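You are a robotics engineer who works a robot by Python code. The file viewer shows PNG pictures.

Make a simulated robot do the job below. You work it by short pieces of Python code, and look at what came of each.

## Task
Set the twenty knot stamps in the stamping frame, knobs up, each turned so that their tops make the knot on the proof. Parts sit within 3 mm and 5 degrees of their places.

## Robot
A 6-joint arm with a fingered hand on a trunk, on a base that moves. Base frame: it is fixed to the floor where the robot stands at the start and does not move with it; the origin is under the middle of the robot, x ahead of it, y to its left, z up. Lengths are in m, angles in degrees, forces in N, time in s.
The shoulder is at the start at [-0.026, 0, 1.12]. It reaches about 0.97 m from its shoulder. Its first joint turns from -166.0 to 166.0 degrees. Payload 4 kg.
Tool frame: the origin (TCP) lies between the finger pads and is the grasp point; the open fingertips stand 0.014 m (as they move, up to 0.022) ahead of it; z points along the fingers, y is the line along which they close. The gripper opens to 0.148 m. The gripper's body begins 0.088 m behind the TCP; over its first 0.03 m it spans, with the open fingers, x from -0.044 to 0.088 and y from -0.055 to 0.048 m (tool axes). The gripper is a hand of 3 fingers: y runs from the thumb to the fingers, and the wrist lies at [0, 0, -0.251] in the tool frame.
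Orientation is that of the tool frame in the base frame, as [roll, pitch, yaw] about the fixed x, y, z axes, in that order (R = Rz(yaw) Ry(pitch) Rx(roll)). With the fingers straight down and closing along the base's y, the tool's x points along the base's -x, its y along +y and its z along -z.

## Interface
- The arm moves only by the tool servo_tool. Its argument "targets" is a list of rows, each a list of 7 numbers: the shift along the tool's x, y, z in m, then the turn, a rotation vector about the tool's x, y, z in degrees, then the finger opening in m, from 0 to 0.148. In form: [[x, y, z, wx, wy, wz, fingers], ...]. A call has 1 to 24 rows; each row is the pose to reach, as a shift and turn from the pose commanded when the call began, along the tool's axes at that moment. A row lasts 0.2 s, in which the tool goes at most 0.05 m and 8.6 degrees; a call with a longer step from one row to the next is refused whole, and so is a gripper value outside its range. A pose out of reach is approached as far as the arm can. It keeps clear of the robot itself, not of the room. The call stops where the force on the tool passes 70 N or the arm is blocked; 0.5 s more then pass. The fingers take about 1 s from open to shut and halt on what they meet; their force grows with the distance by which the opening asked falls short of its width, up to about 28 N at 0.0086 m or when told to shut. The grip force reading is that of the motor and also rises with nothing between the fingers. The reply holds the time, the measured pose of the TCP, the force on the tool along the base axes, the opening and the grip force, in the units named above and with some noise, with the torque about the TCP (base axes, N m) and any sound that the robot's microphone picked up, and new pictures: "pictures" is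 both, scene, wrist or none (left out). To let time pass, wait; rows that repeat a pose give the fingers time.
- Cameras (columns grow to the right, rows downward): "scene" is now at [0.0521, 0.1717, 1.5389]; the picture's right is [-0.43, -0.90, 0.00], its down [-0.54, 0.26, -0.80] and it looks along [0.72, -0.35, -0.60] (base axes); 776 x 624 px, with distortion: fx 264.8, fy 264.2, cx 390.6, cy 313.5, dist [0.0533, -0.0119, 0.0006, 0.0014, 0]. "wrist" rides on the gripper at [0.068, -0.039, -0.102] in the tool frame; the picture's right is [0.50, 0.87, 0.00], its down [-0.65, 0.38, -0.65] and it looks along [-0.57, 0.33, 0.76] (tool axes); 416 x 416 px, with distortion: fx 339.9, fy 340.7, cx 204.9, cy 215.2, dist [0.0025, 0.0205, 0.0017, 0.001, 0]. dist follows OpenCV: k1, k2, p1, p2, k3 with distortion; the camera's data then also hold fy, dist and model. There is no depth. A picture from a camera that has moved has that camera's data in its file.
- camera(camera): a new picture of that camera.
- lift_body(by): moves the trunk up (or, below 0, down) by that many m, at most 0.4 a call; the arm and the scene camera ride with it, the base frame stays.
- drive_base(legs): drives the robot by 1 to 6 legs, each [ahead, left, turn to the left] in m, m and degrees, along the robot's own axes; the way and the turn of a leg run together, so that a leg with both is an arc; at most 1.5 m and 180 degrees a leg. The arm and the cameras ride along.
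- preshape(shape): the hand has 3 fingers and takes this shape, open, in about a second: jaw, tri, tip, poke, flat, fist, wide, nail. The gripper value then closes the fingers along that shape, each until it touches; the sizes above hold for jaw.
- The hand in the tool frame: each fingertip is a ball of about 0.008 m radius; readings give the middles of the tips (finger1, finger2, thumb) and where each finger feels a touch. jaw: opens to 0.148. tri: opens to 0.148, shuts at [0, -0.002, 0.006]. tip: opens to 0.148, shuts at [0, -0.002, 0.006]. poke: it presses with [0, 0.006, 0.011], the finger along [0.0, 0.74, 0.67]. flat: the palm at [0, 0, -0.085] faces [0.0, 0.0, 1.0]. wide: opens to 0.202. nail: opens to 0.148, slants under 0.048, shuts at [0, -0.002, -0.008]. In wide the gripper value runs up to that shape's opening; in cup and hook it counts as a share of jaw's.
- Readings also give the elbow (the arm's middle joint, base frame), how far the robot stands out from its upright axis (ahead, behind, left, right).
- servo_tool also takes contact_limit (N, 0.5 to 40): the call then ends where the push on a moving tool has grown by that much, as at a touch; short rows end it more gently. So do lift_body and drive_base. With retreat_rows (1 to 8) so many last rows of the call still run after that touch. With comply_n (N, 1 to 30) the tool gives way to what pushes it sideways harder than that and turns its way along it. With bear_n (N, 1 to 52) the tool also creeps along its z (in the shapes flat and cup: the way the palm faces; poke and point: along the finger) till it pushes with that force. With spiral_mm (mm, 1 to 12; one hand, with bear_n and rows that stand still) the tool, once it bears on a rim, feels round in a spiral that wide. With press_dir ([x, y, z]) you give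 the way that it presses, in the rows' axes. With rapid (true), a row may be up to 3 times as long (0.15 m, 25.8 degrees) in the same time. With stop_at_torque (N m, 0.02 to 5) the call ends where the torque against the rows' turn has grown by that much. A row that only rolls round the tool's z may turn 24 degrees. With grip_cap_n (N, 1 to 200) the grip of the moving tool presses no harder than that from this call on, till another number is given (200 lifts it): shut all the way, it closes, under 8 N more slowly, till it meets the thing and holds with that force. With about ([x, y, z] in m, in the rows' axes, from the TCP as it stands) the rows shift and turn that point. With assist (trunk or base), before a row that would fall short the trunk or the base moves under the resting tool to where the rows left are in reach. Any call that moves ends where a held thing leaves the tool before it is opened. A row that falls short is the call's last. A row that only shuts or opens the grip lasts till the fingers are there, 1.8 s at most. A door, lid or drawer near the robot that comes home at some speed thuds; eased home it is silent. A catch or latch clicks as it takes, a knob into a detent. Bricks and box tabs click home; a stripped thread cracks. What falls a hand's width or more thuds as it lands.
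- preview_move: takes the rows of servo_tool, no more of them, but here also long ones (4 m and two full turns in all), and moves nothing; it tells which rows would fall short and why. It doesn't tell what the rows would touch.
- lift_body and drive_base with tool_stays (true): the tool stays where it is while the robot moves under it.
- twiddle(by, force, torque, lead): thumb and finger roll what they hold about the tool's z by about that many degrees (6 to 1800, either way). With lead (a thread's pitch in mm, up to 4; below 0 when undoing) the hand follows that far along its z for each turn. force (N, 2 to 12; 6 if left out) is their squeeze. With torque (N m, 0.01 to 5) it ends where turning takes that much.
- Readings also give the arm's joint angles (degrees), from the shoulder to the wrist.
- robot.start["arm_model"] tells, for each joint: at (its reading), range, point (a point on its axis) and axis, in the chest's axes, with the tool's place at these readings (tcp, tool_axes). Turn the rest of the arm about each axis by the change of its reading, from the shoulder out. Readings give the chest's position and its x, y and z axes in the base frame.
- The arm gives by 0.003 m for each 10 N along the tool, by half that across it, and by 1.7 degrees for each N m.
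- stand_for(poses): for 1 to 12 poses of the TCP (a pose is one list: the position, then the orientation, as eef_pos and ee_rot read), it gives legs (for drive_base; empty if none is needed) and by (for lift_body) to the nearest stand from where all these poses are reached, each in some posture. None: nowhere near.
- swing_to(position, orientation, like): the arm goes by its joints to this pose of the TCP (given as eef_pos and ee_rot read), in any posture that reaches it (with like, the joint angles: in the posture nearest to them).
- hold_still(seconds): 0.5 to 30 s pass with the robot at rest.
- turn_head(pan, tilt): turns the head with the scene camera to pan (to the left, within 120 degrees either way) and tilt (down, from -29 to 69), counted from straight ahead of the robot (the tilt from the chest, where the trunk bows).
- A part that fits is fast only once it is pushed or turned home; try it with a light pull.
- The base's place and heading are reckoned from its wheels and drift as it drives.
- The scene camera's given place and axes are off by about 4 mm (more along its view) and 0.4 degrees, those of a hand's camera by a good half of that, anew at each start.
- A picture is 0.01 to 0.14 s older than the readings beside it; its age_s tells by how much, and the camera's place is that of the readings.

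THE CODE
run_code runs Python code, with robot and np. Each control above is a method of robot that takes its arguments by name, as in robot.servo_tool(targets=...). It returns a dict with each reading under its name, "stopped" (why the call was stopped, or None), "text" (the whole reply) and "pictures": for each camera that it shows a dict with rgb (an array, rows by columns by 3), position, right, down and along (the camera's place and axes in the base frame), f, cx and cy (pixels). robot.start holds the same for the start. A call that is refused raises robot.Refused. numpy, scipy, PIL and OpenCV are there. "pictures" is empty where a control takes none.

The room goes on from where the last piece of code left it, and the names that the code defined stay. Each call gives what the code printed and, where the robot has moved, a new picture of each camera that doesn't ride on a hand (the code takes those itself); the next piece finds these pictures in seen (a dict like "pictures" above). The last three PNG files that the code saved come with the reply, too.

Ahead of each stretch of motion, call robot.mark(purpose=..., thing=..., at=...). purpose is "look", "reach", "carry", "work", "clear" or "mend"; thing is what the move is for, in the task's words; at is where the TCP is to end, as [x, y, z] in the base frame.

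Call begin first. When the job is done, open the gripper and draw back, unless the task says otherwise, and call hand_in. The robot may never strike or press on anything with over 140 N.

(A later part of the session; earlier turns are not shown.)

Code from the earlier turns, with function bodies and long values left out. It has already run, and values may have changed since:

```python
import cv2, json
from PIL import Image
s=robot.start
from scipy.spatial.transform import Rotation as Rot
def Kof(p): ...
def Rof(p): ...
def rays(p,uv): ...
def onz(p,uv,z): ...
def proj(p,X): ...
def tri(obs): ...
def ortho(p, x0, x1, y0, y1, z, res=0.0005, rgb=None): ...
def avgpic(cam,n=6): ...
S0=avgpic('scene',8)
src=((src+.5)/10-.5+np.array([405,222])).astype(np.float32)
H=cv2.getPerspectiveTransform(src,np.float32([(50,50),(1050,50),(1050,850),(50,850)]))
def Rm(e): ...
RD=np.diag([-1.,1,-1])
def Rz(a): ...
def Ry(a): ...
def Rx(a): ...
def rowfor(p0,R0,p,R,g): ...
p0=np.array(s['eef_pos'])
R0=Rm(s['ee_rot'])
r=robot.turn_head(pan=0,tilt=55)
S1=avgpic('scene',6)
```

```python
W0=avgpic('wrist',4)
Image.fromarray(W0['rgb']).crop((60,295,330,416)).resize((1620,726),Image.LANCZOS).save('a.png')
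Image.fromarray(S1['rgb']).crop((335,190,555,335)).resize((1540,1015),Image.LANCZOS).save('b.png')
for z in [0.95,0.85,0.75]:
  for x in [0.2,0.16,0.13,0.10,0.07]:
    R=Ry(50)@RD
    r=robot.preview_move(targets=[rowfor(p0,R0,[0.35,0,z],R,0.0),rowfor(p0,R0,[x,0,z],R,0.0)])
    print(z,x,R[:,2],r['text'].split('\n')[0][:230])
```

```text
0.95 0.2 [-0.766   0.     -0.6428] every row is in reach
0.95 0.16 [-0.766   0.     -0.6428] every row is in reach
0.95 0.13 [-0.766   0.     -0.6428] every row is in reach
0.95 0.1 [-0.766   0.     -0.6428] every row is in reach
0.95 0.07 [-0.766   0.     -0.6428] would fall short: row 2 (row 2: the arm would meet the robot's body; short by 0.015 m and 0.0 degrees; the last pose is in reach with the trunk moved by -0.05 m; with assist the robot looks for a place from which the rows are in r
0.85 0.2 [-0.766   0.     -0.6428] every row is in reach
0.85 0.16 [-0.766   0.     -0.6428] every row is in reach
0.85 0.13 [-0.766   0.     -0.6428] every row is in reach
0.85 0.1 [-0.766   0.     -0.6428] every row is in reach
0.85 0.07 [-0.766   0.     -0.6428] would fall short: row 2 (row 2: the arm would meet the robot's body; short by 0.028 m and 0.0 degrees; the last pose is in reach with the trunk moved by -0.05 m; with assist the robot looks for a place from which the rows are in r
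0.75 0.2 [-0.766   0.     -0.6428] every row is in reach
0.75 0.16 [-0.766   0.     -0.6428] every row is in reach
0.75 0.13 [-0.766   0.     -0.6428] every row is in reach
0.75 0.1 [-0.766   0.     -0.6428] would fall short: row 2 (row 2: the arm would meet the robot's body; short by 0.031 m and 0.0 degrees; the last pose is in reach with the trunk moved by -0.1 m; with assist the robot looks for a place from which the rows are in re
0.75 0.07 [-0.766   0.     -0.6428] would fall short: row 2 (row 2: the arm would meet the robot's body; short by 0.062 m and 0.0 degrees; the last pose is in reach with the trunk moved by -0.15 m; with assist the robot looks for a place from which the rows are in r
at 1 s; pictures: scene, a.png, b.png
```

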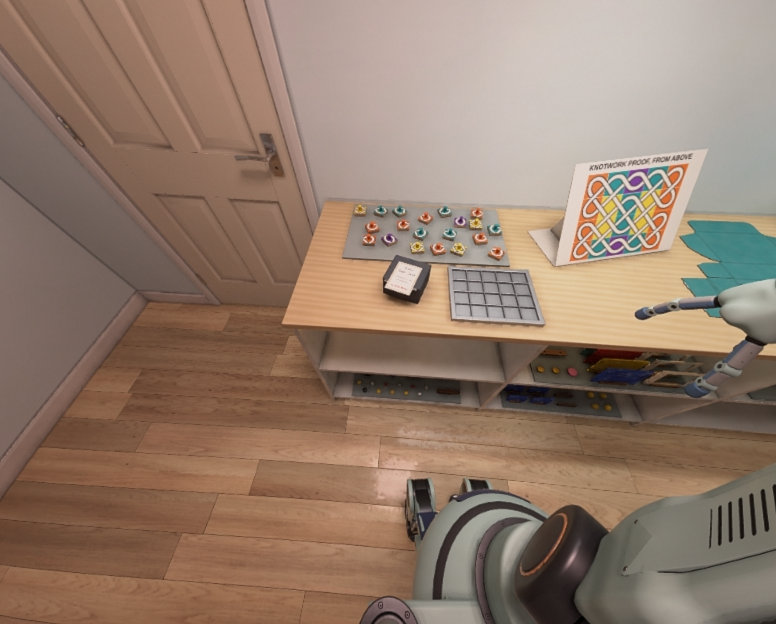

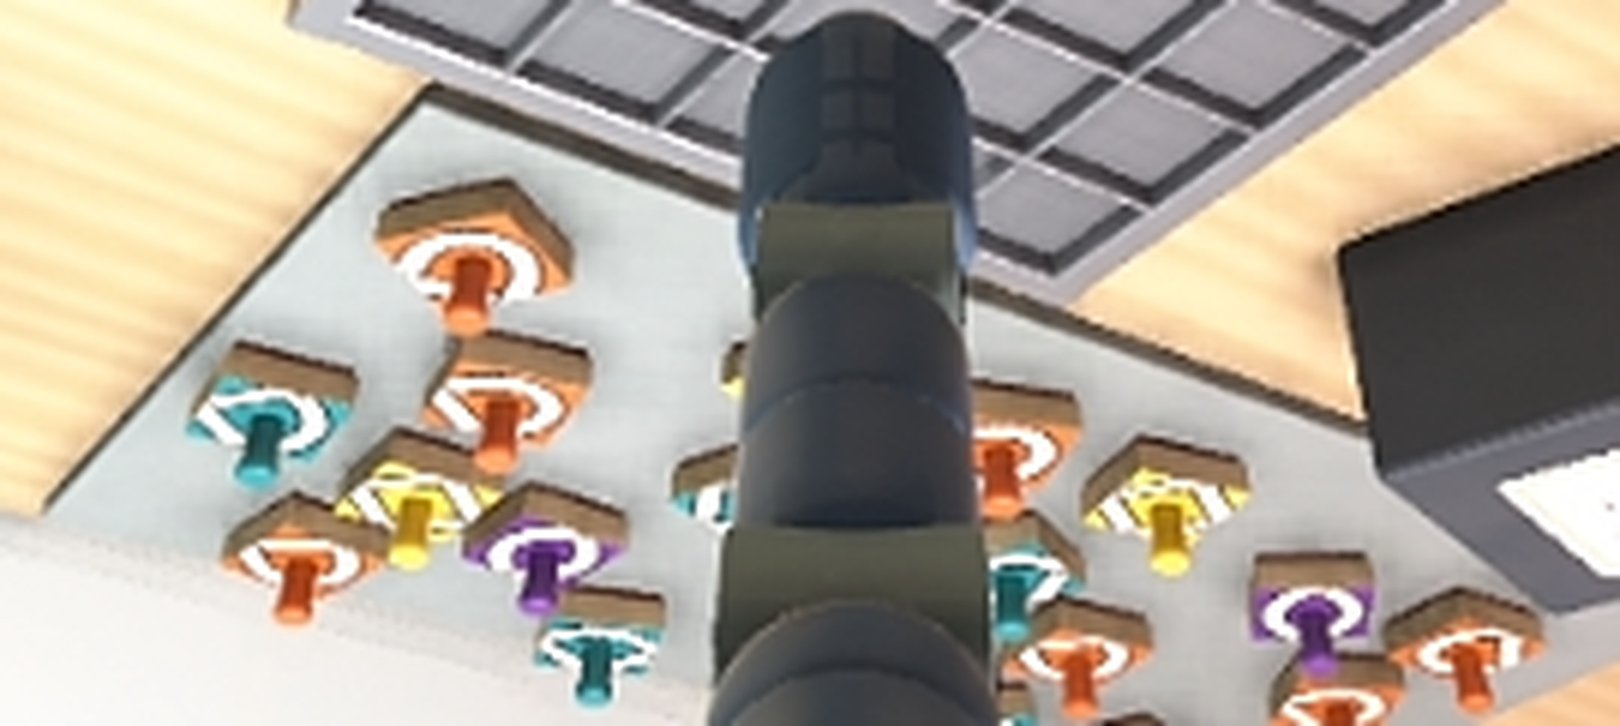

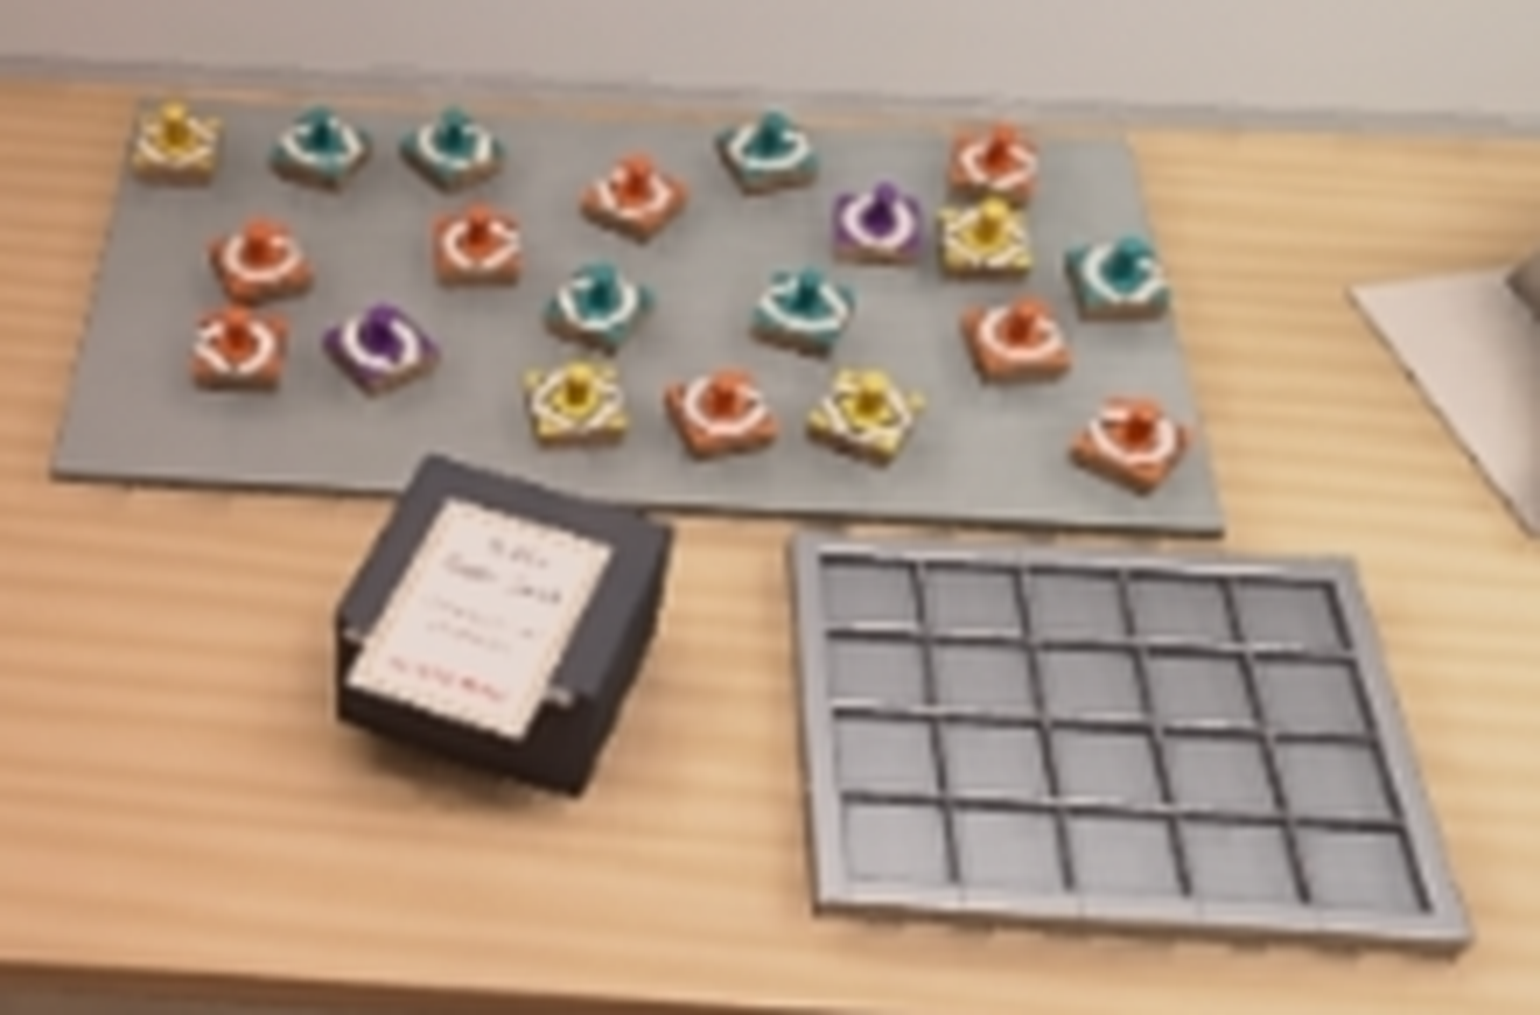

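```python
fw=lambda u,v:((u+.5)/6-.5+60,(v+.5)/6-.5+295)
fs=lambda u,v:((u+.5)/7-.5+335,(v+.5)/7-.5+190)
for a,b in [((465,320),(1143,410)),((257,475),(1133,248)),((495,457),(1028,308)),((410,555),(993,208)),((538,600),(884,192)),((293,612),(1003,134)),((594,693),(772,122)),((1170,562),(577,372)),((1472,698),(238,315)),((432,87),(1221,529)),((47,510),(1128,130))]:
    print(tri([(W0,np.array(fw(*a))),(S1,np.array(fs(*b)))]))
tips=[(175,112),(322,118),(453,120),(772,122),(1003,134),(638,164),(884,192),(993,208),(1133,248),(260,228),(479,213),(604,272),(810,278),(1028,308),(238,315),(381,315),(577,372),(725,380),(874,381),(1143,410)]
cols='YTTTOOPYTOOTTOOPYOYO'
T=onz(S1,[fs(*t) for t in tips],0.888)
for c,t in zip(cols,T): print(c,t)
print('edge',onz(S1,[(282.5,323),(450,334.5),(600,343.5)],0.845), 'back',onz(S1,[(325,201),(500,207)],0.845))
print('floor',onz(S1,[(334,398),(480,408),(640,422)],0.0))
```

```text
(array([ 0.7656, -0.1616,  0.8857]), [array([ 1.1, -1.6]), array([ 0.4, -0.9])])
(array([ 0.8891, -0.1832,  0.888 ]), [array([ 1.1, -1.5]), array([ 0.5, -0.8])])
(array([ 0.8419, -0.1194,  0.8868]), [array([ 0.8, -1.3]), array([ 0.3, -0.7])])
(array([ 0.9249, -0.1161,  0.8871]), [array([ 0.8, -1.1]), array([ 0.3, -0.7])])
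(array([ 0.942 , -0.0601,  0.8853]), [array([ 0.6, -1. ]), array([ 0.3, -0.6])])
(array([ 0.9939, -0.1343,  0.8857]), [array([ 0.8, -1.2]), array([ 0.4, -0.7])])
(array([ 1.008 , -0.0065,  0.8857]), [array([ 0.7, -1.2]), array([ 0.3, -0.7])])
(array([0.7943, 0.1162, 0.8874]), [array([ 0.7, -1.3]), array([ 0.3, -0.8])])
(array([0.8382, 0.2903, 0.8866]), [array([ 0.4, -0.8]), array([ 0.1, -0.5])])
(array([ 0.7173, -0.2   ,  0.8485]), [array([ 0.2, -0.3]), array([ 0.1, -0.2])])
(array([ 1.0416, -0.2235,  0.8528]), [array([ 0. , -0.1]), array([ 0., -0.])])
Y [1.0105 0.3347 0.888 ]
T [1.0051 0.2507 0.888 ]
T [1.0031 0.1763 0.888 ]
T [ 0.9996 -0.0039  0.888 ]
O [ 0.9861 -0.1309  0.888 ]
O [0.9614 0.0743 0.888 ]
P [ 0.9346 -0.0575  0.888 ]
Y [ 0.9196 -0.1137  0.888 ]
T [ 0.8842 -0.1805  0.888 ]
O [0.9053 0.282  0.888 ]
O [0.9183 0.1636 0.888 ]
T [0.8679 0.0989 0.888 ]
T [ 0.862  -0.0085  0.888 ]
O [ 0.8364 -0.1168  0.888 ]
O [0.8334 0.2905 0.888 ]
P [0.8335 0.2164 0.888 ]
Y [0.7891 0.1174 0.888 ]
O [0.7827 0.0437 0.888 ]
Y [ 0.7813 -0.0303  0.888 ]
O [ 0.7585 -0.1578  0.888 ]
edge [[ 0.4787  0.5329  0.845 ]
 [ 0.4388  0.0377  0.845 ]
 [ 0.4121 -0.3704  0.845 ]] back [[ 1.1087  0.4946  0.845 ]
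 [ 1.0607 -0.2479  0.845 ]]
floor [[ 0.5196  0.5313  0.    ]
 [ 0.4676 -0.2827  0.    ]
 [ 0.411  -1.0952  0.    ]]
at 1 s; pictures: none, as the robot has not moved
```

```python
robot.mark(purpose="reach",thing="knot stamps on the mat",at=[0.56,-0.195,1.093])
r=robot.drive_base(legs=[[0.302,0.143,-4.0]])
print(r['text'])
S2=avgpic('scene',6); W2=avgpic('wrist',4)
Image.fromarray(S2['rgb']).resize((1552,1248),Image.LANCZOS).save('a.png')
Image.fromarray(W2['rgb']).resize((1248,1248),Image.LANCZOS).save('b.png')
```

```text
t: 7.7
eef_pos: [0.463, -0.23, 1.0928]
ee_rot: [-180.0, 0.0, 177.0]
contact_force: [0.0, -0.7, 0.3]
ft_torque: [0.02, 0.0, 0.0]
grip_width: 0.1479
gripper_force: 0.0
shape: jaw
fingertips: [[0.0709, 0.0412, 0.0055], [-0.0714, 0.041, 0.0068], [0.0005, -0.0819, 0.0066]]
joint angles: [49.3, 5.6, 0.0, 108.3, 6.9, 61.0, -142.3]
elbow: [0.2758, 0.0316, 1.4776]
trunk travel left (down, up): [-0.27, 0.047]
robot x, y, heading: [0.2105, 0.0897, -2.9]
stands out: [0.355, 0.281, 0.335, 0.398]
chest position: [0.1508, 0.095, 1.1236]
chest axes: [[0.9892, -0.0515, -0.1376], [0.052, 0.9986, 0.0], [0.1374, -0.0072, 0.9905]]
head pan, tilt: [0.0, 55.0]
stops so far: 1
stopped in leg 1: the robot was blocked (the scanner: something stands in the base's way); the commanded pose is now the measured one
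at 8 s; pictures: scene, a.png, b.png
```

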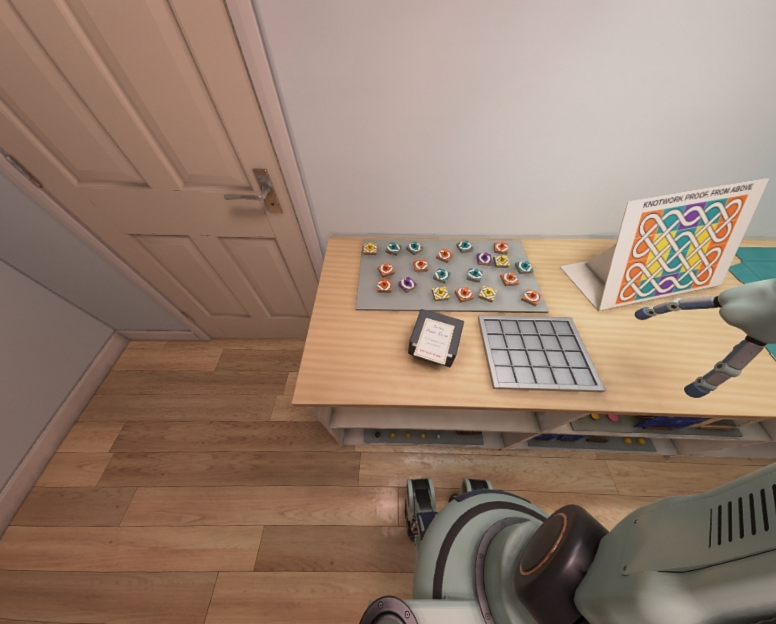

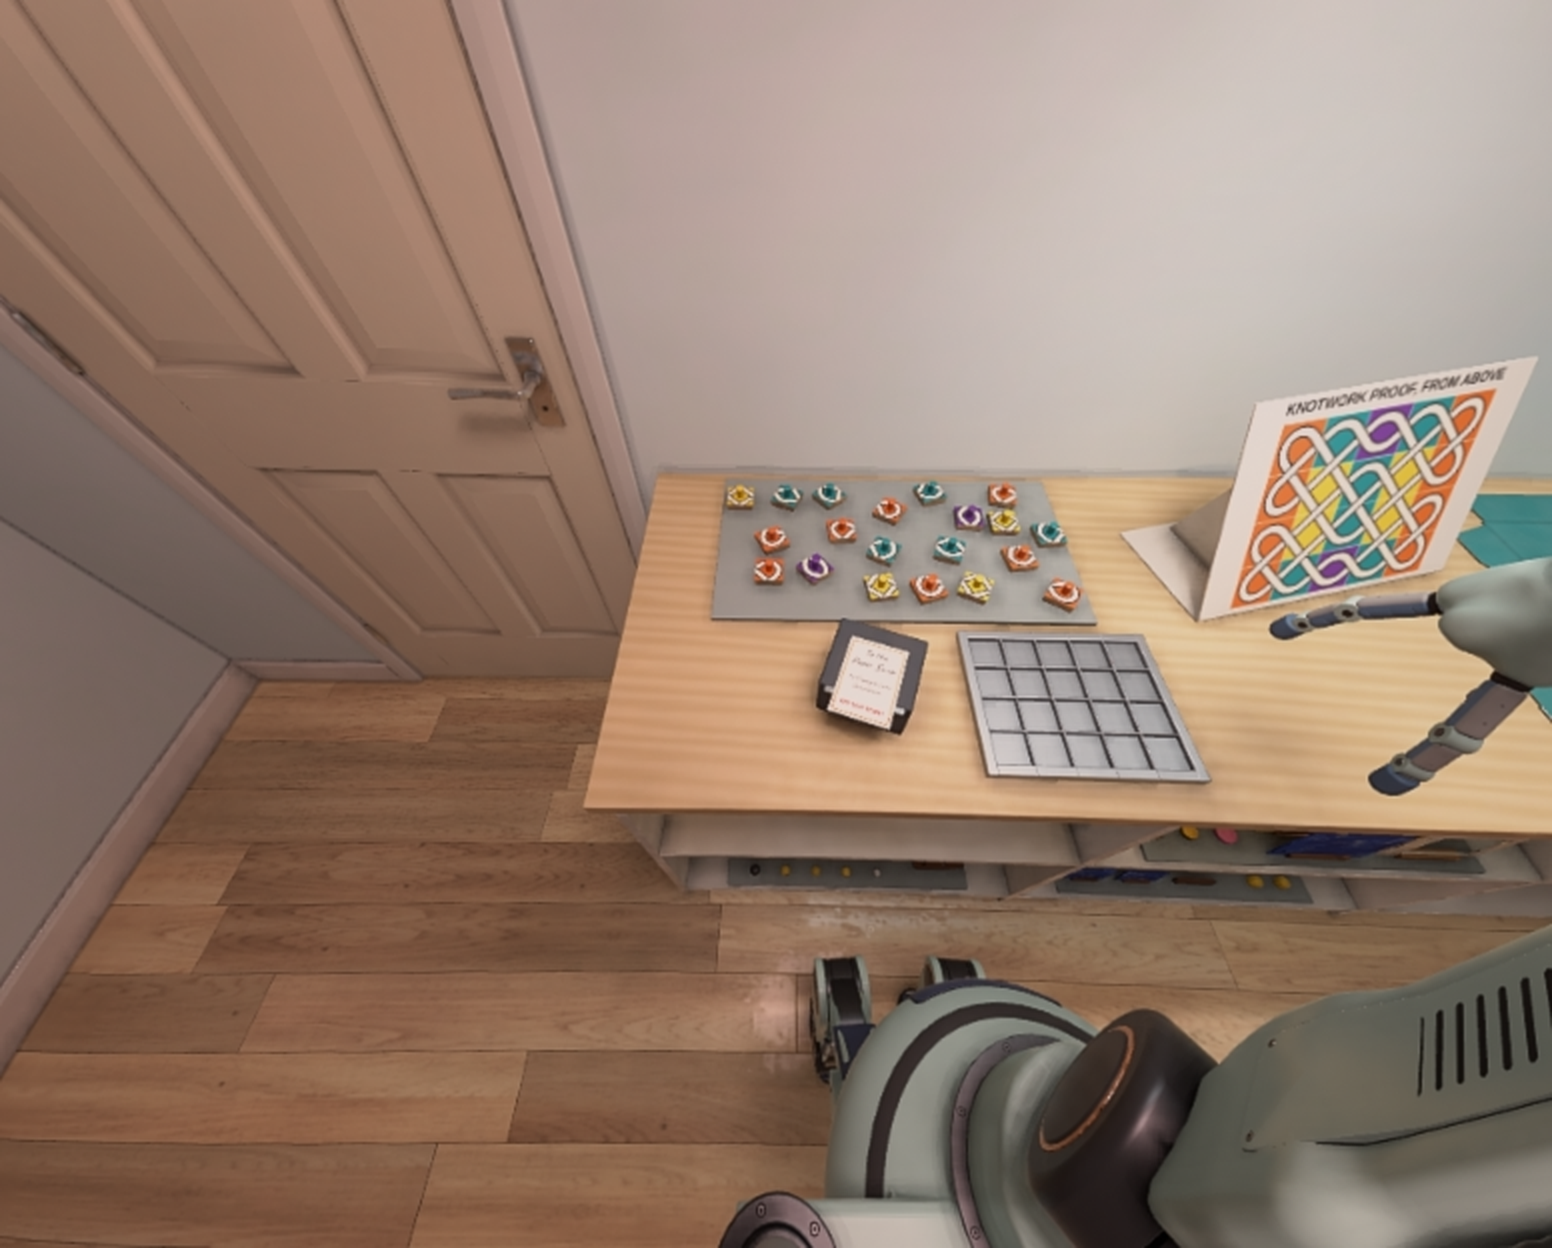

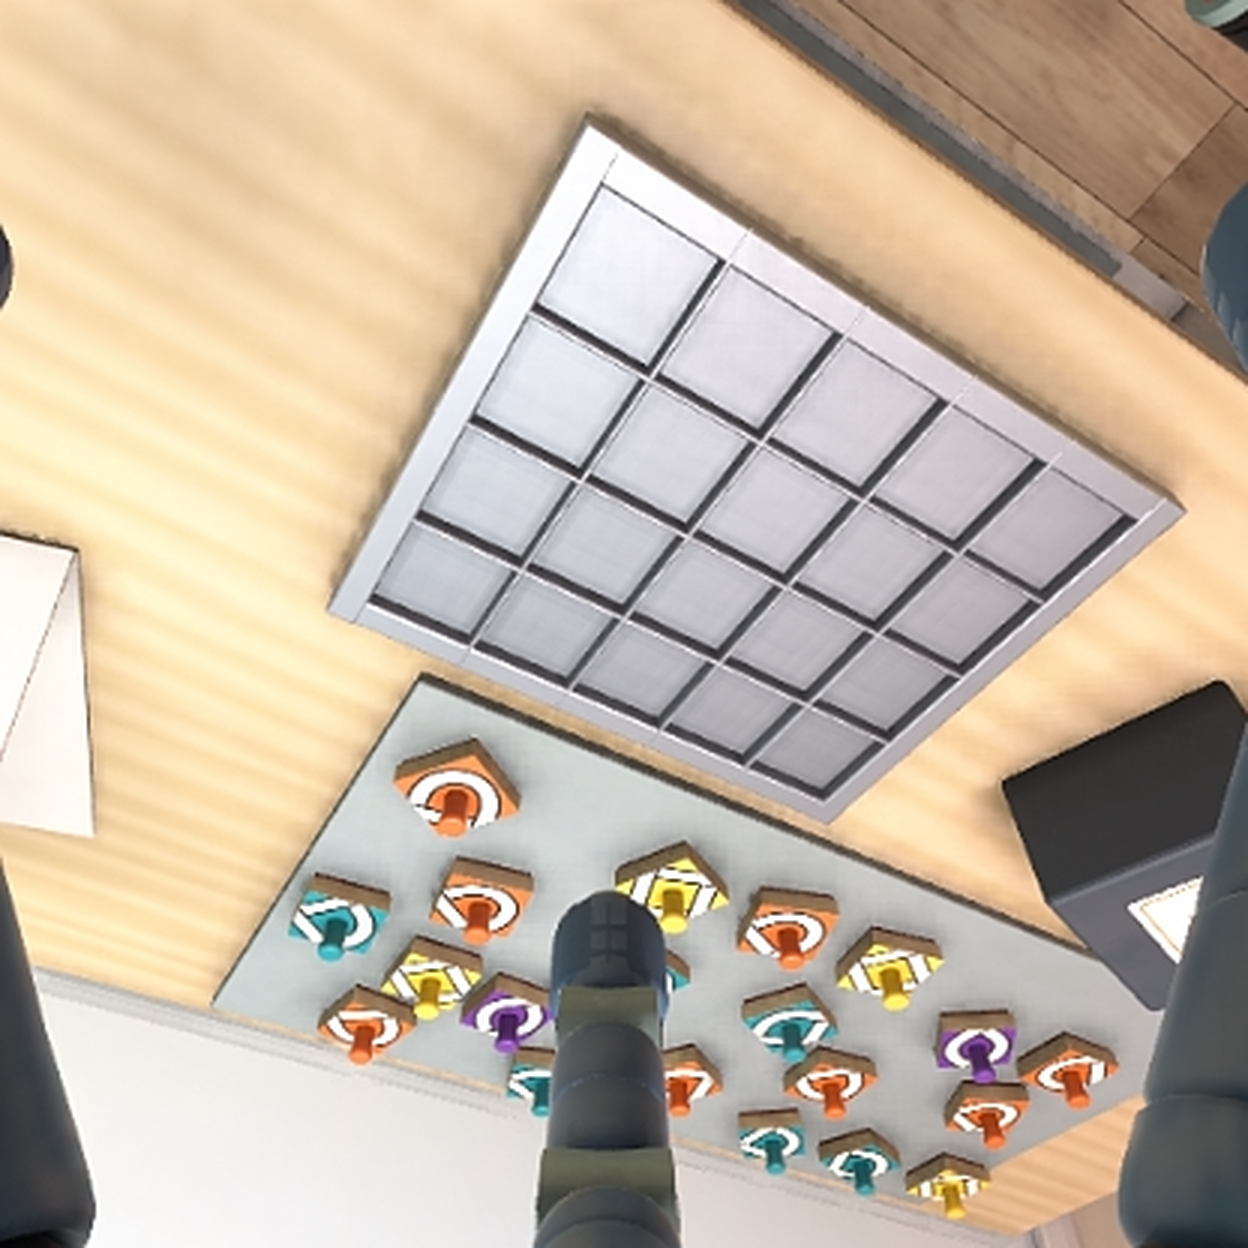

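```python
from scipy.optimize import least_squares
AM=s['arm_model']
JI=[0,1,3,4,5,6]
def fk(q,chp,chR):
    # q: 7 readings
    Rt=np.eye(3);tt=np.zeros(3)
    for i in JI:
        ax=np.array(AM['axis'][i]);ax/=np.linalg.norm(ax);pt=np.array(AM['point'][i])
        Ri=Rot.from_rotvec(ax*np.radians(q[i]-AM['at'][i])).as_matrix()
        ti=pt-Ri@pt
        tt=Rt@ti+tt;Rt=Rt@Ri
    p=Rt@np.array(AM['tcp'])+tt;R=Rt@np.array(AM['tool_axes']).T
    return chR@p+chp,chR@R
def chest(r): return np.array(r['chest position']),np.array(r['chest axes']).T
last=r
print(fk(r['joint angles'],*chest(r)),r['eef_pos'],Rm(r['ee_rot']))
Image.fromarray(W2['rgb']).crop((100,30,400,280)).resize((1500,1250),Image.LANCZOS).save('a.png')
Image.fromarray(ortho(W2,0.45,1.06,-0.28,0.4,0.86,0.0005)).save('b.png')
Image.fromarray(ortho(S2,0.45,1.06,-0.28,0.4,0.86,0.0005)).save('c.png')
p0=np.array(r['eef_pos']);R0=Rm(r['ee_rot'])
for x in [0.89,0.895,0.9,0.905,0.91,0.92]:
    print(x,robot.preview_move(targets=[rowfor(p0,R0,[x,0.09,0.88],Rz(-60)@RD,0.1)])['text'].split('\n')[0])
```

```text
(array([ 0.4629, -0.2294,  1.0935]), array([[-0.9986,  0.0534,  0.0018],
       [ 0.0534,  0.9985, -0.001 ],
       [-0.0018, -0.0009, -1.    ]])) [0.463, -0.23, 1.0928] [[-0.9986  0.0523 -0.    ]
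 [ 0.0523  0.9986 -0.    ]
 [ 0.     -0.     -1.    ]]
0.89 every row is in reach
0.895 every row is in reach
0.9 every row is in reach
0.905 every row is in reach
0.91 would fall short: row 1 (row 1: the arm is stretched; short by 0.007 m and 1.0 degrees; no clear posture reaches the last pose from here; it does with the base 0.1 m ahead and 0.0 to the left; it does with the tool turned by [-4.0, -14.0, 0.0] degrees about the base axes; with assist the robot looks for a place from which the rows are in reach)
0.92 would fall short: row 1 (row 1: the arm is stretched; short by 0.02 m and 2.0 degrees; no clear posture reaches the last pose from here; it does with the base 0.1 m ahead and 0.0 to the left; it does with the tool turned by [15.0, -26.0, 0.0] degrees about the base axes; with assist the robot looks for a place from which the rows are in reach)
at 8 s; pictures: scene, a.png, b.png, c.png
```

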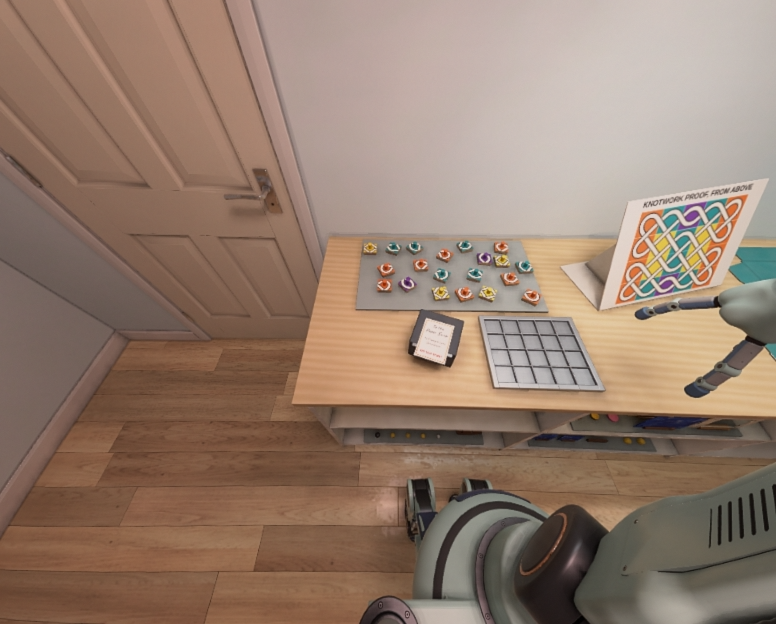

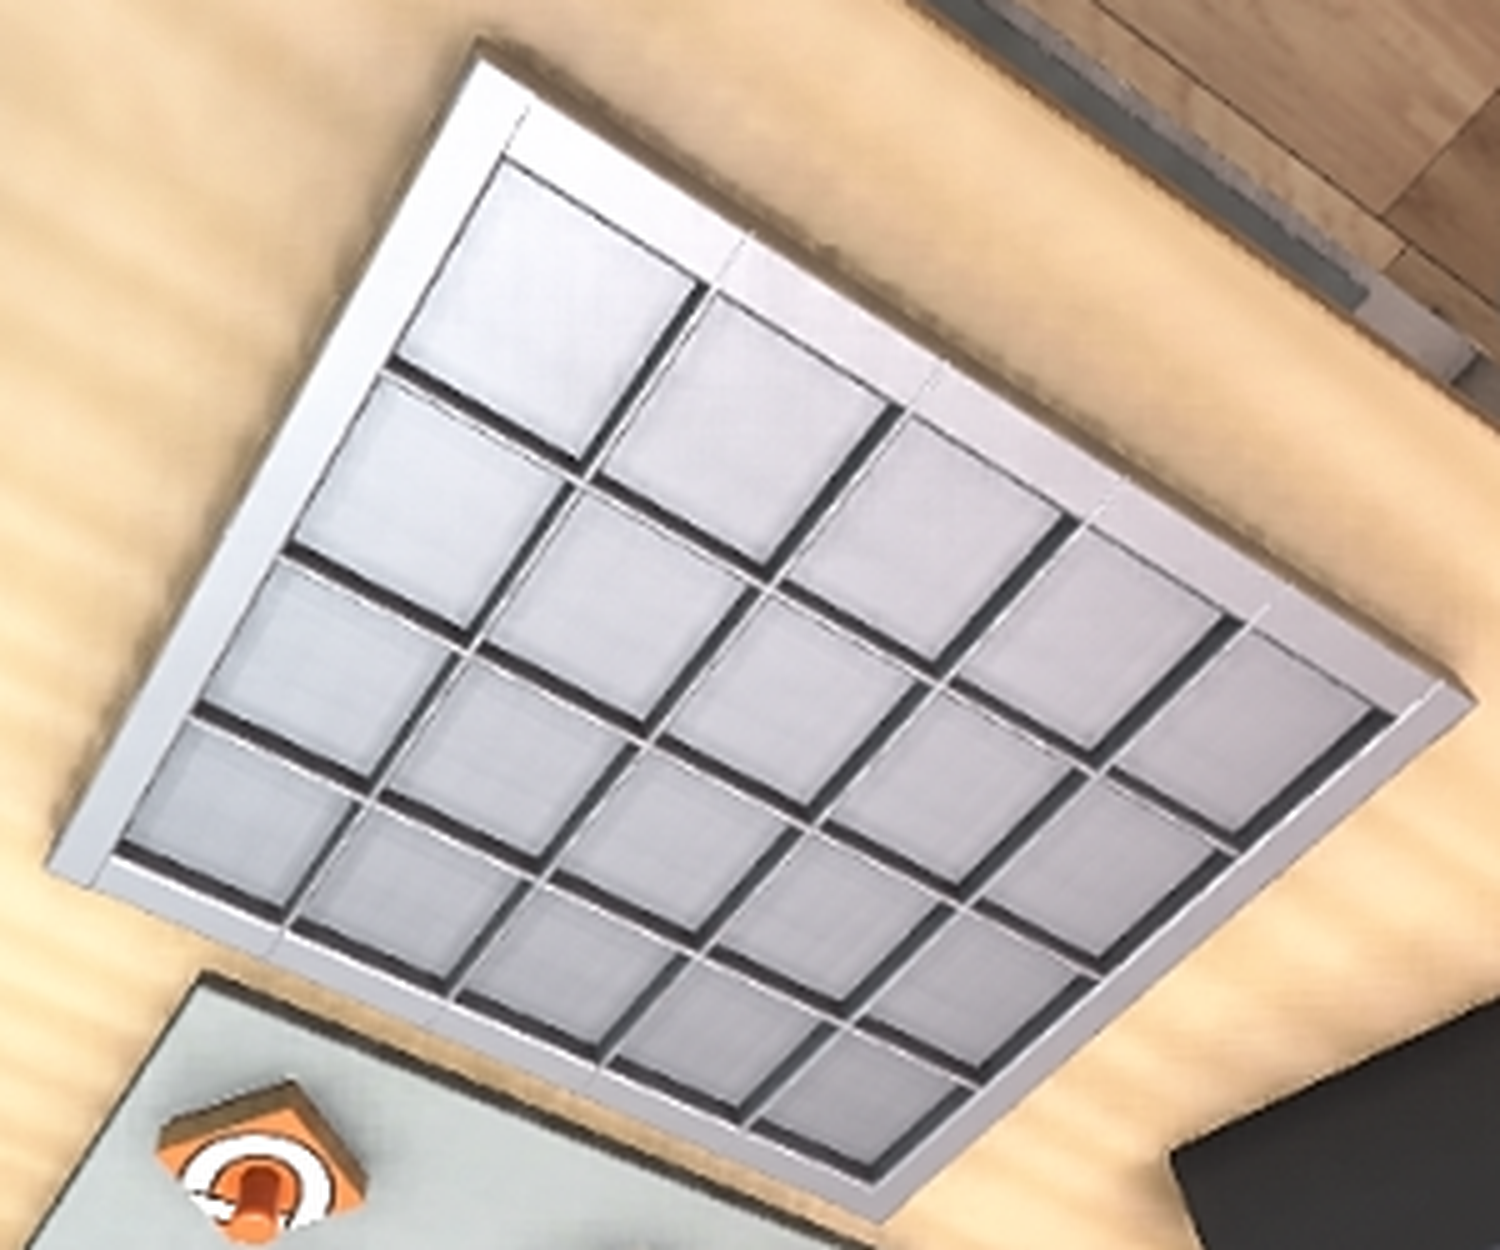

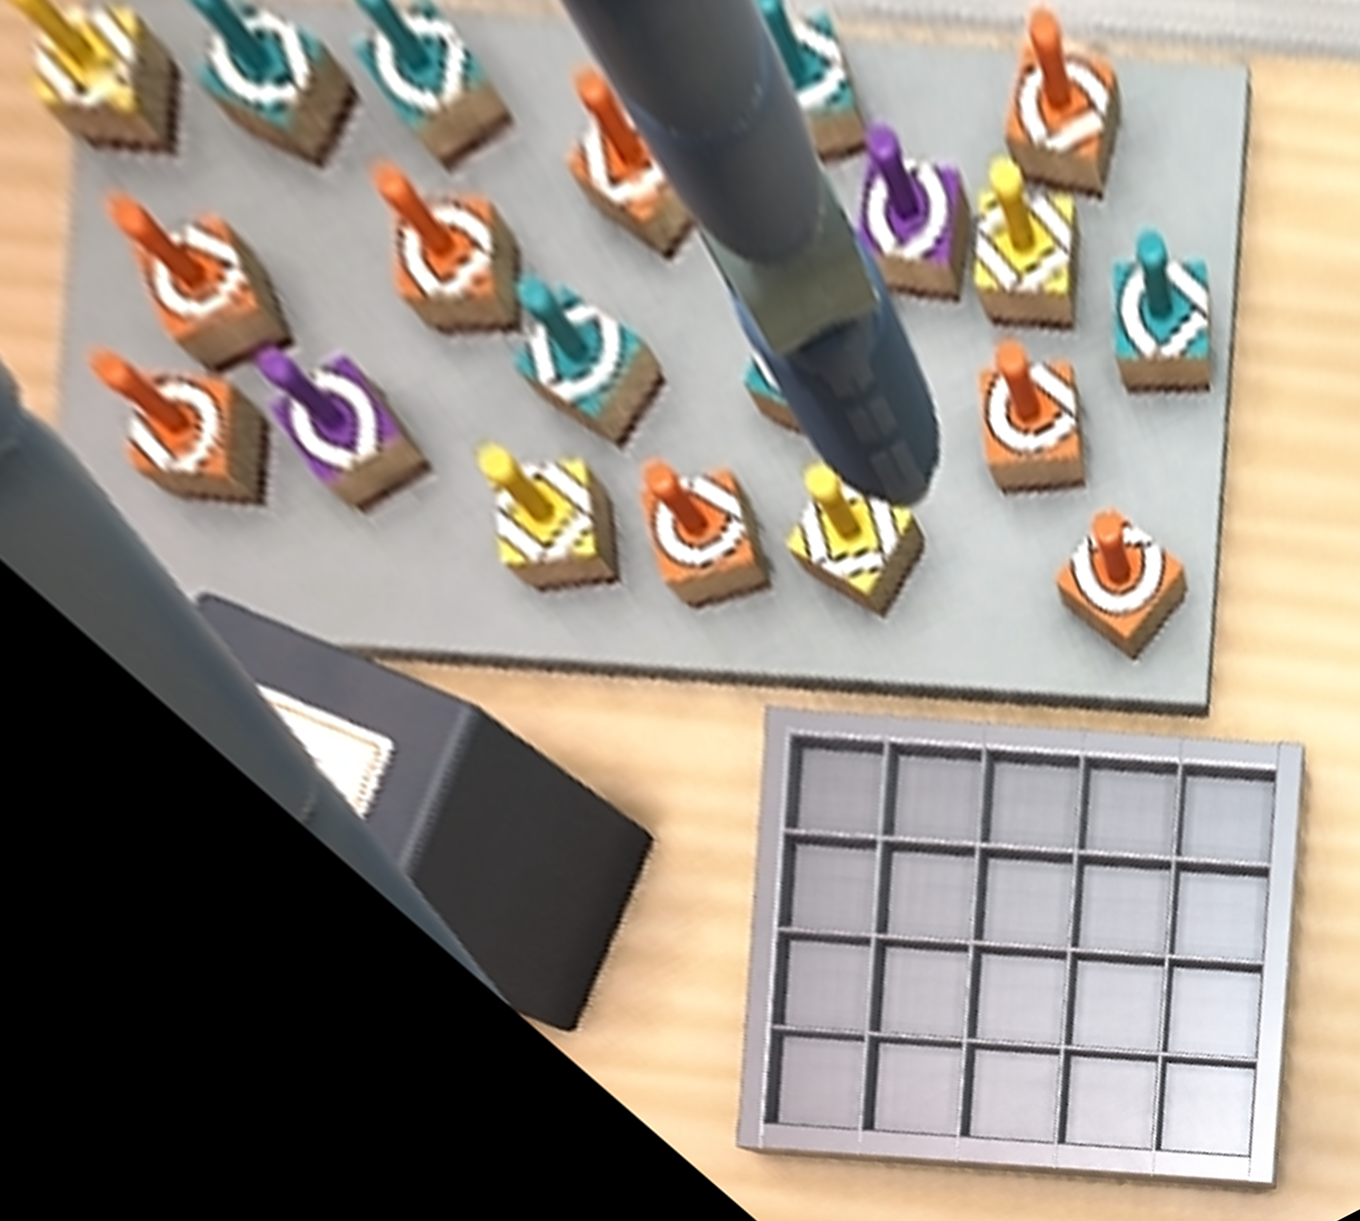

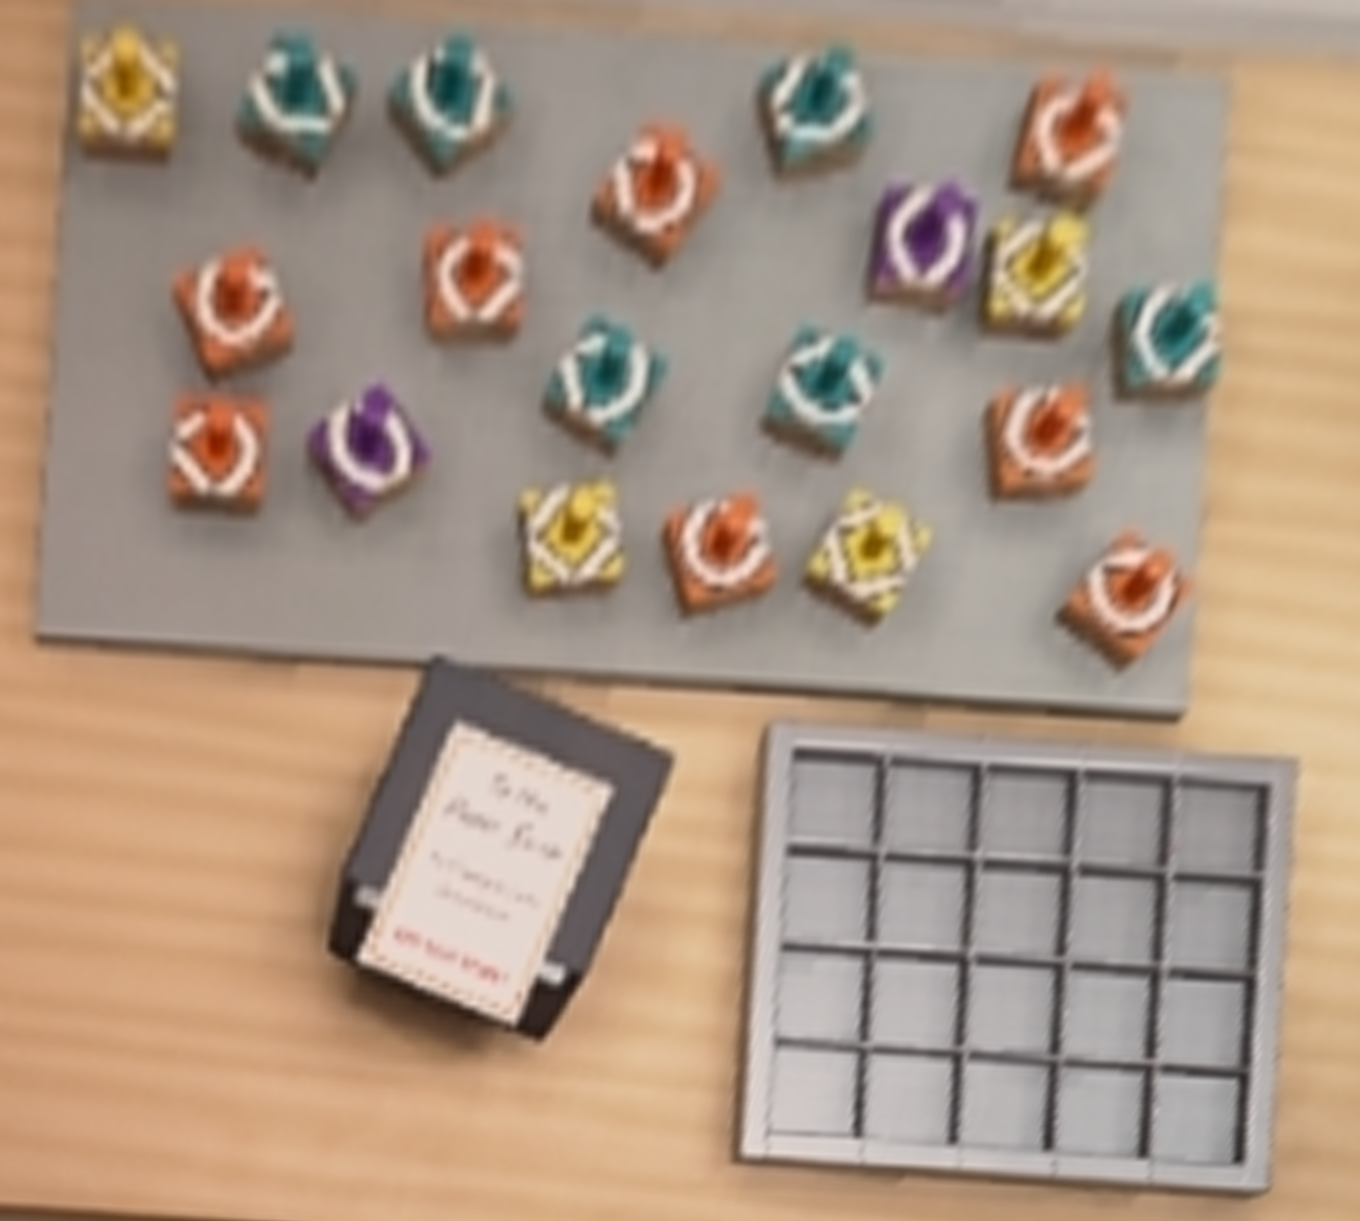

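```python
def Rtool(psi,tv=(0,0)):
    return Rot.from_rotvec(np.radians([tv[0],tv[1],0])).as_matrix()@Rz(psi)@RD
def unR(R,near=0):
    z=R[:,2]; ax=np.cross([0,0,-1.],z); sn=np.linalg.norm(ax)
    tv=ax/sn*np.degrees(np.arcsin(min(1,sn))) if sn>1e-9 else np.zeros(3)
    M=Rot.from_rotvec(np.radians(tv)).as_matrix().T@R@RD.T
    psi=np.degrees(np.arctan2(M[1,0],M[0,0])); psi=(psi-near+180)%360-180+near
    return psi,tv[:2]
# pose vector: x y z psi tvx tvy g
CMD=np.array(list(last['eef_pos'])+[-3.0,0,0,0.148])
LOG=[]
def PR(v): return np.array(v[:3]),Rtool(v[3],v[4:6])
def meas(r,near=-90):
    psi,tv=unR(Rm(r['ee_rot']),near); return np.array(list(r['eef_pos'])+[psi,tv[0],tv[1],r['grip_width']])
def torows(path):
    p0,R0=PR(CMD); return [[float(x) for x in rowfor(p0,R0,*PR(v),v[6])] for v in path]
def steps_ok(a,path,dmax=0.048,amax=8.3):
    for b in path:
        pa,Ra=PR(a);pb,Rb=PR(b)
        if np.linalg.norm(pa-pb)>dmax or np.degrees(Rot.from_matrix(Ra.T@Rb).magnitude())>amax: return False
        a=b
    return True
def ease(n):
    v=np.minimum(np.minimum(np.arange(1,n+1)/2.0,(np.arange(n,0,-1)-0.4)/2.2),1.0); return np.cumsum(v)/v.sum()
def transit(a,b,h=0.0,nmin=2):
    a=np.array(a,float);b=np.array(b,float)
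    for n in range(nmin,60):
        path=[]
        for u in ease(n):
            v=a+(b-a)*u; v[2]+=h*np.sin(np.pi*u); path.append(v)
        if steps_ok(a,path): return path
def run(path,**kw):
    global CMD,last
    for i in range(0,len(path),24):
        part=path[i:i+24]
        r=robot.servo_tool(targets=torows(part),**kw); last=r; LOG.append(r)
        if r['stopped'] or 'short' in r['text']:
            print('STOP',r['stopped'],'|',r['text'].split('\n')[-1]); g=part[-1][6]; CMD=meas(r,CMD[3]); CMD[6]=g; return r
        CMD=np.array(part[-1],float)
    return r
def brief(r):
    m=meas(r,CMD[3]); d=m-CMD
    print('t',r['t'],'pose',m.round(4),'err mm',(d[:3]*1000).round(1),'deg',d[3:6].round(2),'F',r['contact_force'],'gf',r['gripper_force'],'j',r['joint angles'])
VIEWS=[]
def snap(tag,n=3):
    rs=[robot.camera(camera='wrist') for i in range(n)]
    ps=[x['pictures']['wrist'] for x in rs]
    q=dict(ps[-1]); q['rgb']=np.mean([x['rgb'].astype(float) for x in ps],axis=0).round().astype(np.uint8)
    for k in ['position','right','down','along']: q[k]=np.mean([x[k] for x in ps],axis=0)
    q['tag']=tag;q['r']=rs[-1] if 'eef_pos' in rs[-1] else last; q['cmd']=CMD.copy()
    VIEWS.append(q); return q
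def show(q,name='a.png',k=3): Image.fromarray(q['rgb']).resize((416*k,416*k),Image.LANCZOS).save(name)
W2['tag']='start';W2['r']=last;W2['cmd']=CMD.copy();VIEWS.append(W2)
tgt=[0.762,-0.161,0.93,-40,0,0,0.034]
path=transit(CMD,tgt,0.02)
print(len(path),robot.preview_move(targets=torows(path))['text'])
robot.mark(purpose="reach",thing="orange knot stamp",at=[0.762,-0.161,0.88])
r=run(path); brief(r); print(r['text'])
q=snap('hoverO20'); show(q); print(q['r'].keys())
```

```text
10 every row is in reach
fingertips at the last pose, as now bent (base frame): [[0.733, -0.083, 0.925], [0.842, -0.175, 0.925], [0.708, -0.223, 0.925]]
t 10.1 pose [  0.7625  -0.1601   0.9318 -40.1     -0.0765   0.0644   0.036 ] err mm [0.5 0.9 1.8] deg [-0.1  -0.08  0.06] F [0.4, -0.1, -0.9] gf 0.1 j [21.0, 44.3, 0.0, 68.3, 3.1, 60.1, -75.2]
t: 10.1
eef_pos: [0.7625, -0.1601, 0.9318]
ee_rot: [-179.9, 0.0, 139.9]
contact_force: [0.4, -0.1, -0.9]
ft_torque: [0.01, 0.02, -0.02]
grip_width: 0.036
gripper_force: 0.1
shape: jaw
fingertips: [[0.0192, 0.011, 0.0043], [-0.0192, 0.0117, 0.0039], [0.0, -0.0246, 0.0047]]
joint angles: [21.0, 44.3, 0.0, 68.3, 3.1, 60.1, -75.2]
elbow: [0.4751, -0.0245, 1.3209]
joints allow a turn about the tool's z of: [240.0, -90.0]
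trunk travel left (down, up): [-0.27, 0.047]
robot x, y, heading: [0.2105, 0.0897, -2.9]
stands out: [0.634, 0.281, 0.335, 0.283]
chest position: [0.1508, 0.095, 1.1237]
chest axes: [[0.9891, -0.0515, -0.1376], [0.052, 0.9986, 0.0], [0.1374, -0.0072, 0.9905]]
head pan, tilt: [0.0, 55.0]
stops so far: 1
dict_keys(['stopped', 'text', 't', 'eef_pos', 'ee_rot', 'contact_force', 'ft_torque', 'grip_width', 'gripper_force', 'shape', 'fingertips', 'joint angles', 'elbow', "joints allow a turn about the tool's z of", 'trunk travel left (down, up)', 'robot x, y, heading', 'stands out', 'chest position', 'chest axes', 'head pan, tilt', 'stops so far', 'pictures'])
at 10 s; pictures: scene, a.png
```

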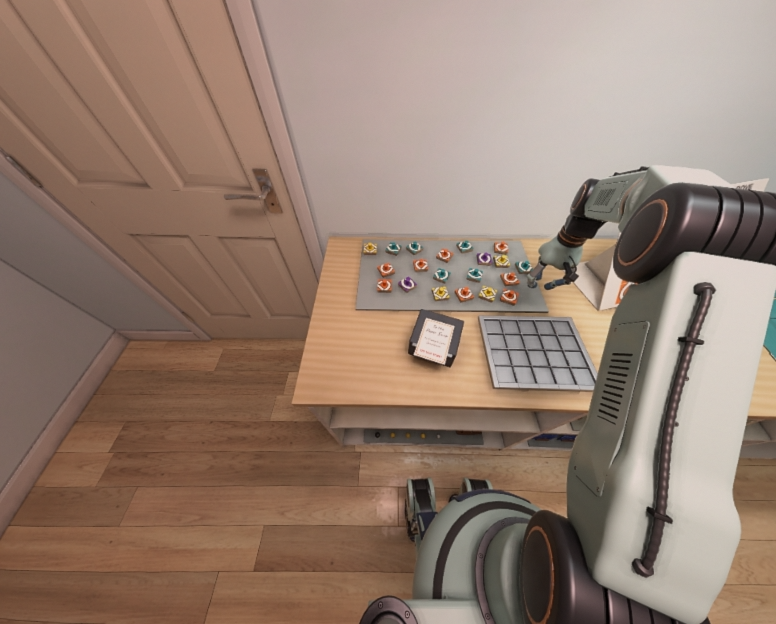

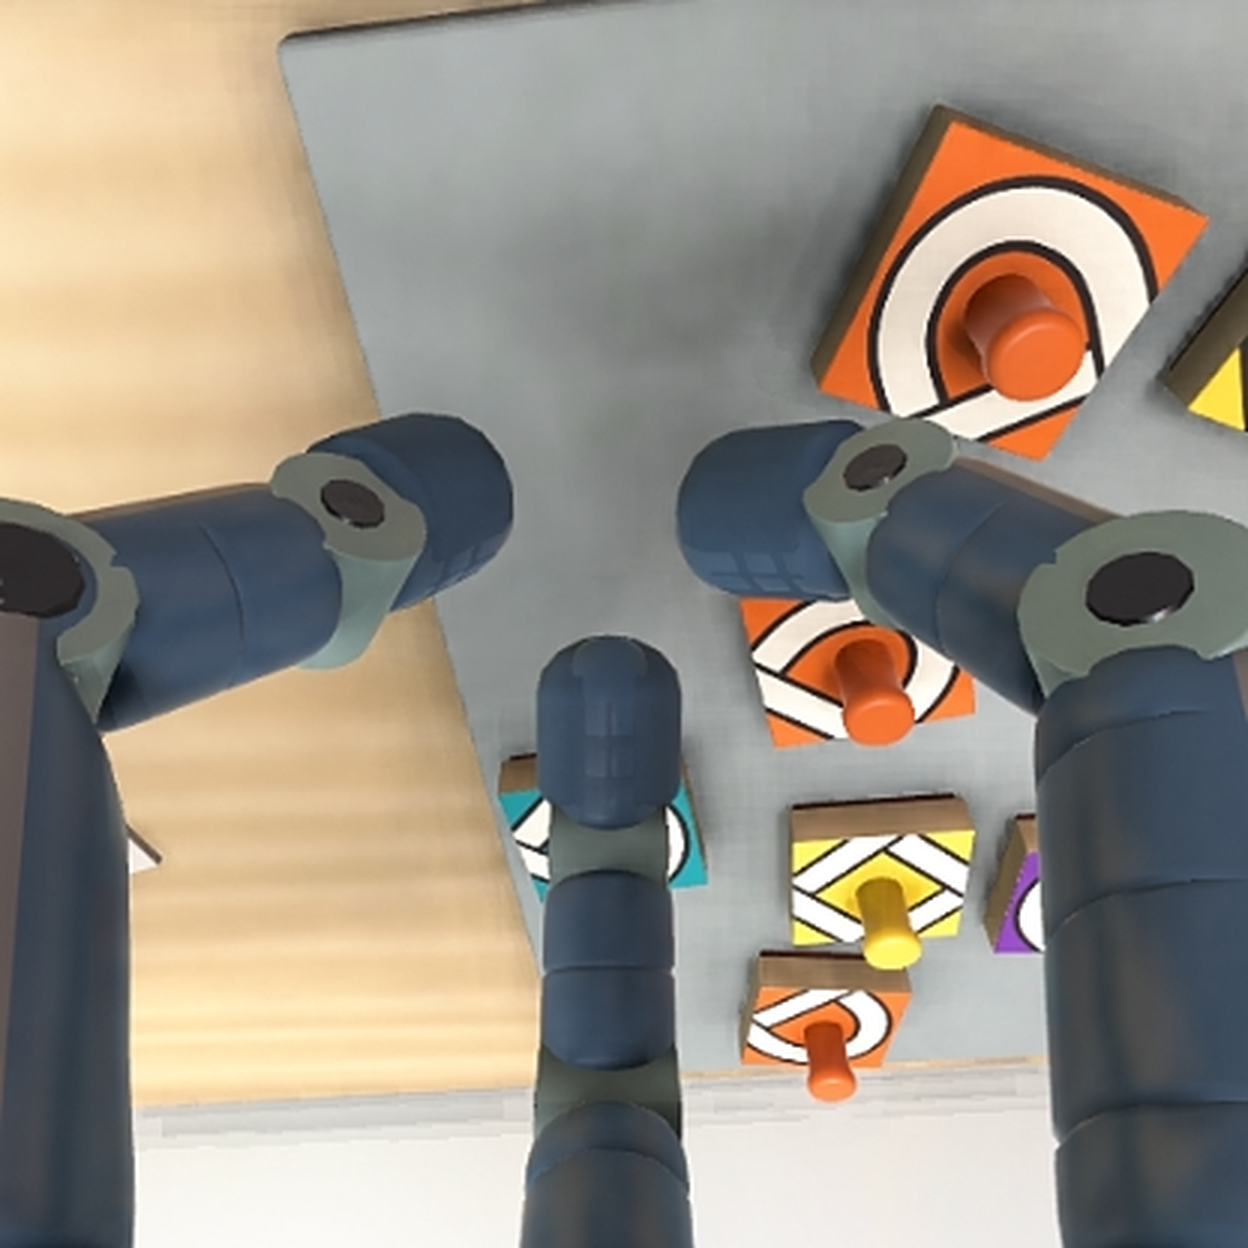

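```python
S3=avgpic('scene',6)
a=ortho(S2,0.45,1.06,-0.28,0.4,0.86,0.0008);b=ortho(S3,0.45,1.06,-0.28,0.4,0.86,0.0008)
Image.fromarray(np.hstack([a,b])).save('a.png')
q=snap('hoverO20b'); brief(q['r'])
Image.fromarray(ortho(q,0.70,1.04,-0.24,-0.02,0.864,0.00025)).save('b.png')
f3=lambda u,v:((u+.5)/3-.5,(v+.5)/3-.5)
c=onz(q,[f3(950,121),f3(1208,216),f3(1042,460),f3(817,389)],0.864)
print(c,c.mean(0),np.linalg.norm(c-np.roll(c,1,0),axis=1))
print(onz(q,[f3(1035,352)],0.886))
for a,b in [((890,945),(428,1006)),((832,1080),(360,1050)),((880,716),(477,931)),((280,42),(422,675))]:
    print(tri([(q,np.array(f3(*a))),(W2,np.array(f3(*b)))]))
```

```text
t 10.1 pose [  0.7625  -0.1601   0.9318 -40.1     -0.0765   0.0644   0.036 ] err mm [0.5 0.9 1.8] deg [-0.1  -0.08  0.06] F [0.4, -0.1, -0.9] gf 0.1 j [21.0, 44.3, 0.0, 68.3, 3.1, 60.1, -75.2]
[[ 0.7341 -0.1046  0.864 ]
 [ 0.7557 -0.0637  0.864 ]
 [ 0.797  -0.0854  0.864 ]
 [ 0.7748 -0.1265  0.864 ]] [ 0.7654 -0.0951  0.864 ] [0.0463 0.0462 0.0466 0.0467]
[[ 0.7628 -0.0962  0.886 ]]
(array([ 0.907 , -0.1202,  0.8944]), [array([ 0. , -0.2]), array([-0.1,  0.1])])
(array([ 0.9821, -0.1364,  0.8892]), [array([-0.2, -0.6]), array([-0. ,  0.3])])
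(array([ 0.8342, -0.1207,  0.8893]), [array([ 0.1, -0.1]), array([-0.,  0.])])
(array([ 0.707 , -0.2026,  0.857 ]), [array([ 0.5, -0.6]), array([-0.3,  0.1])])
at 10 s; pictures: a.png, b.png
```

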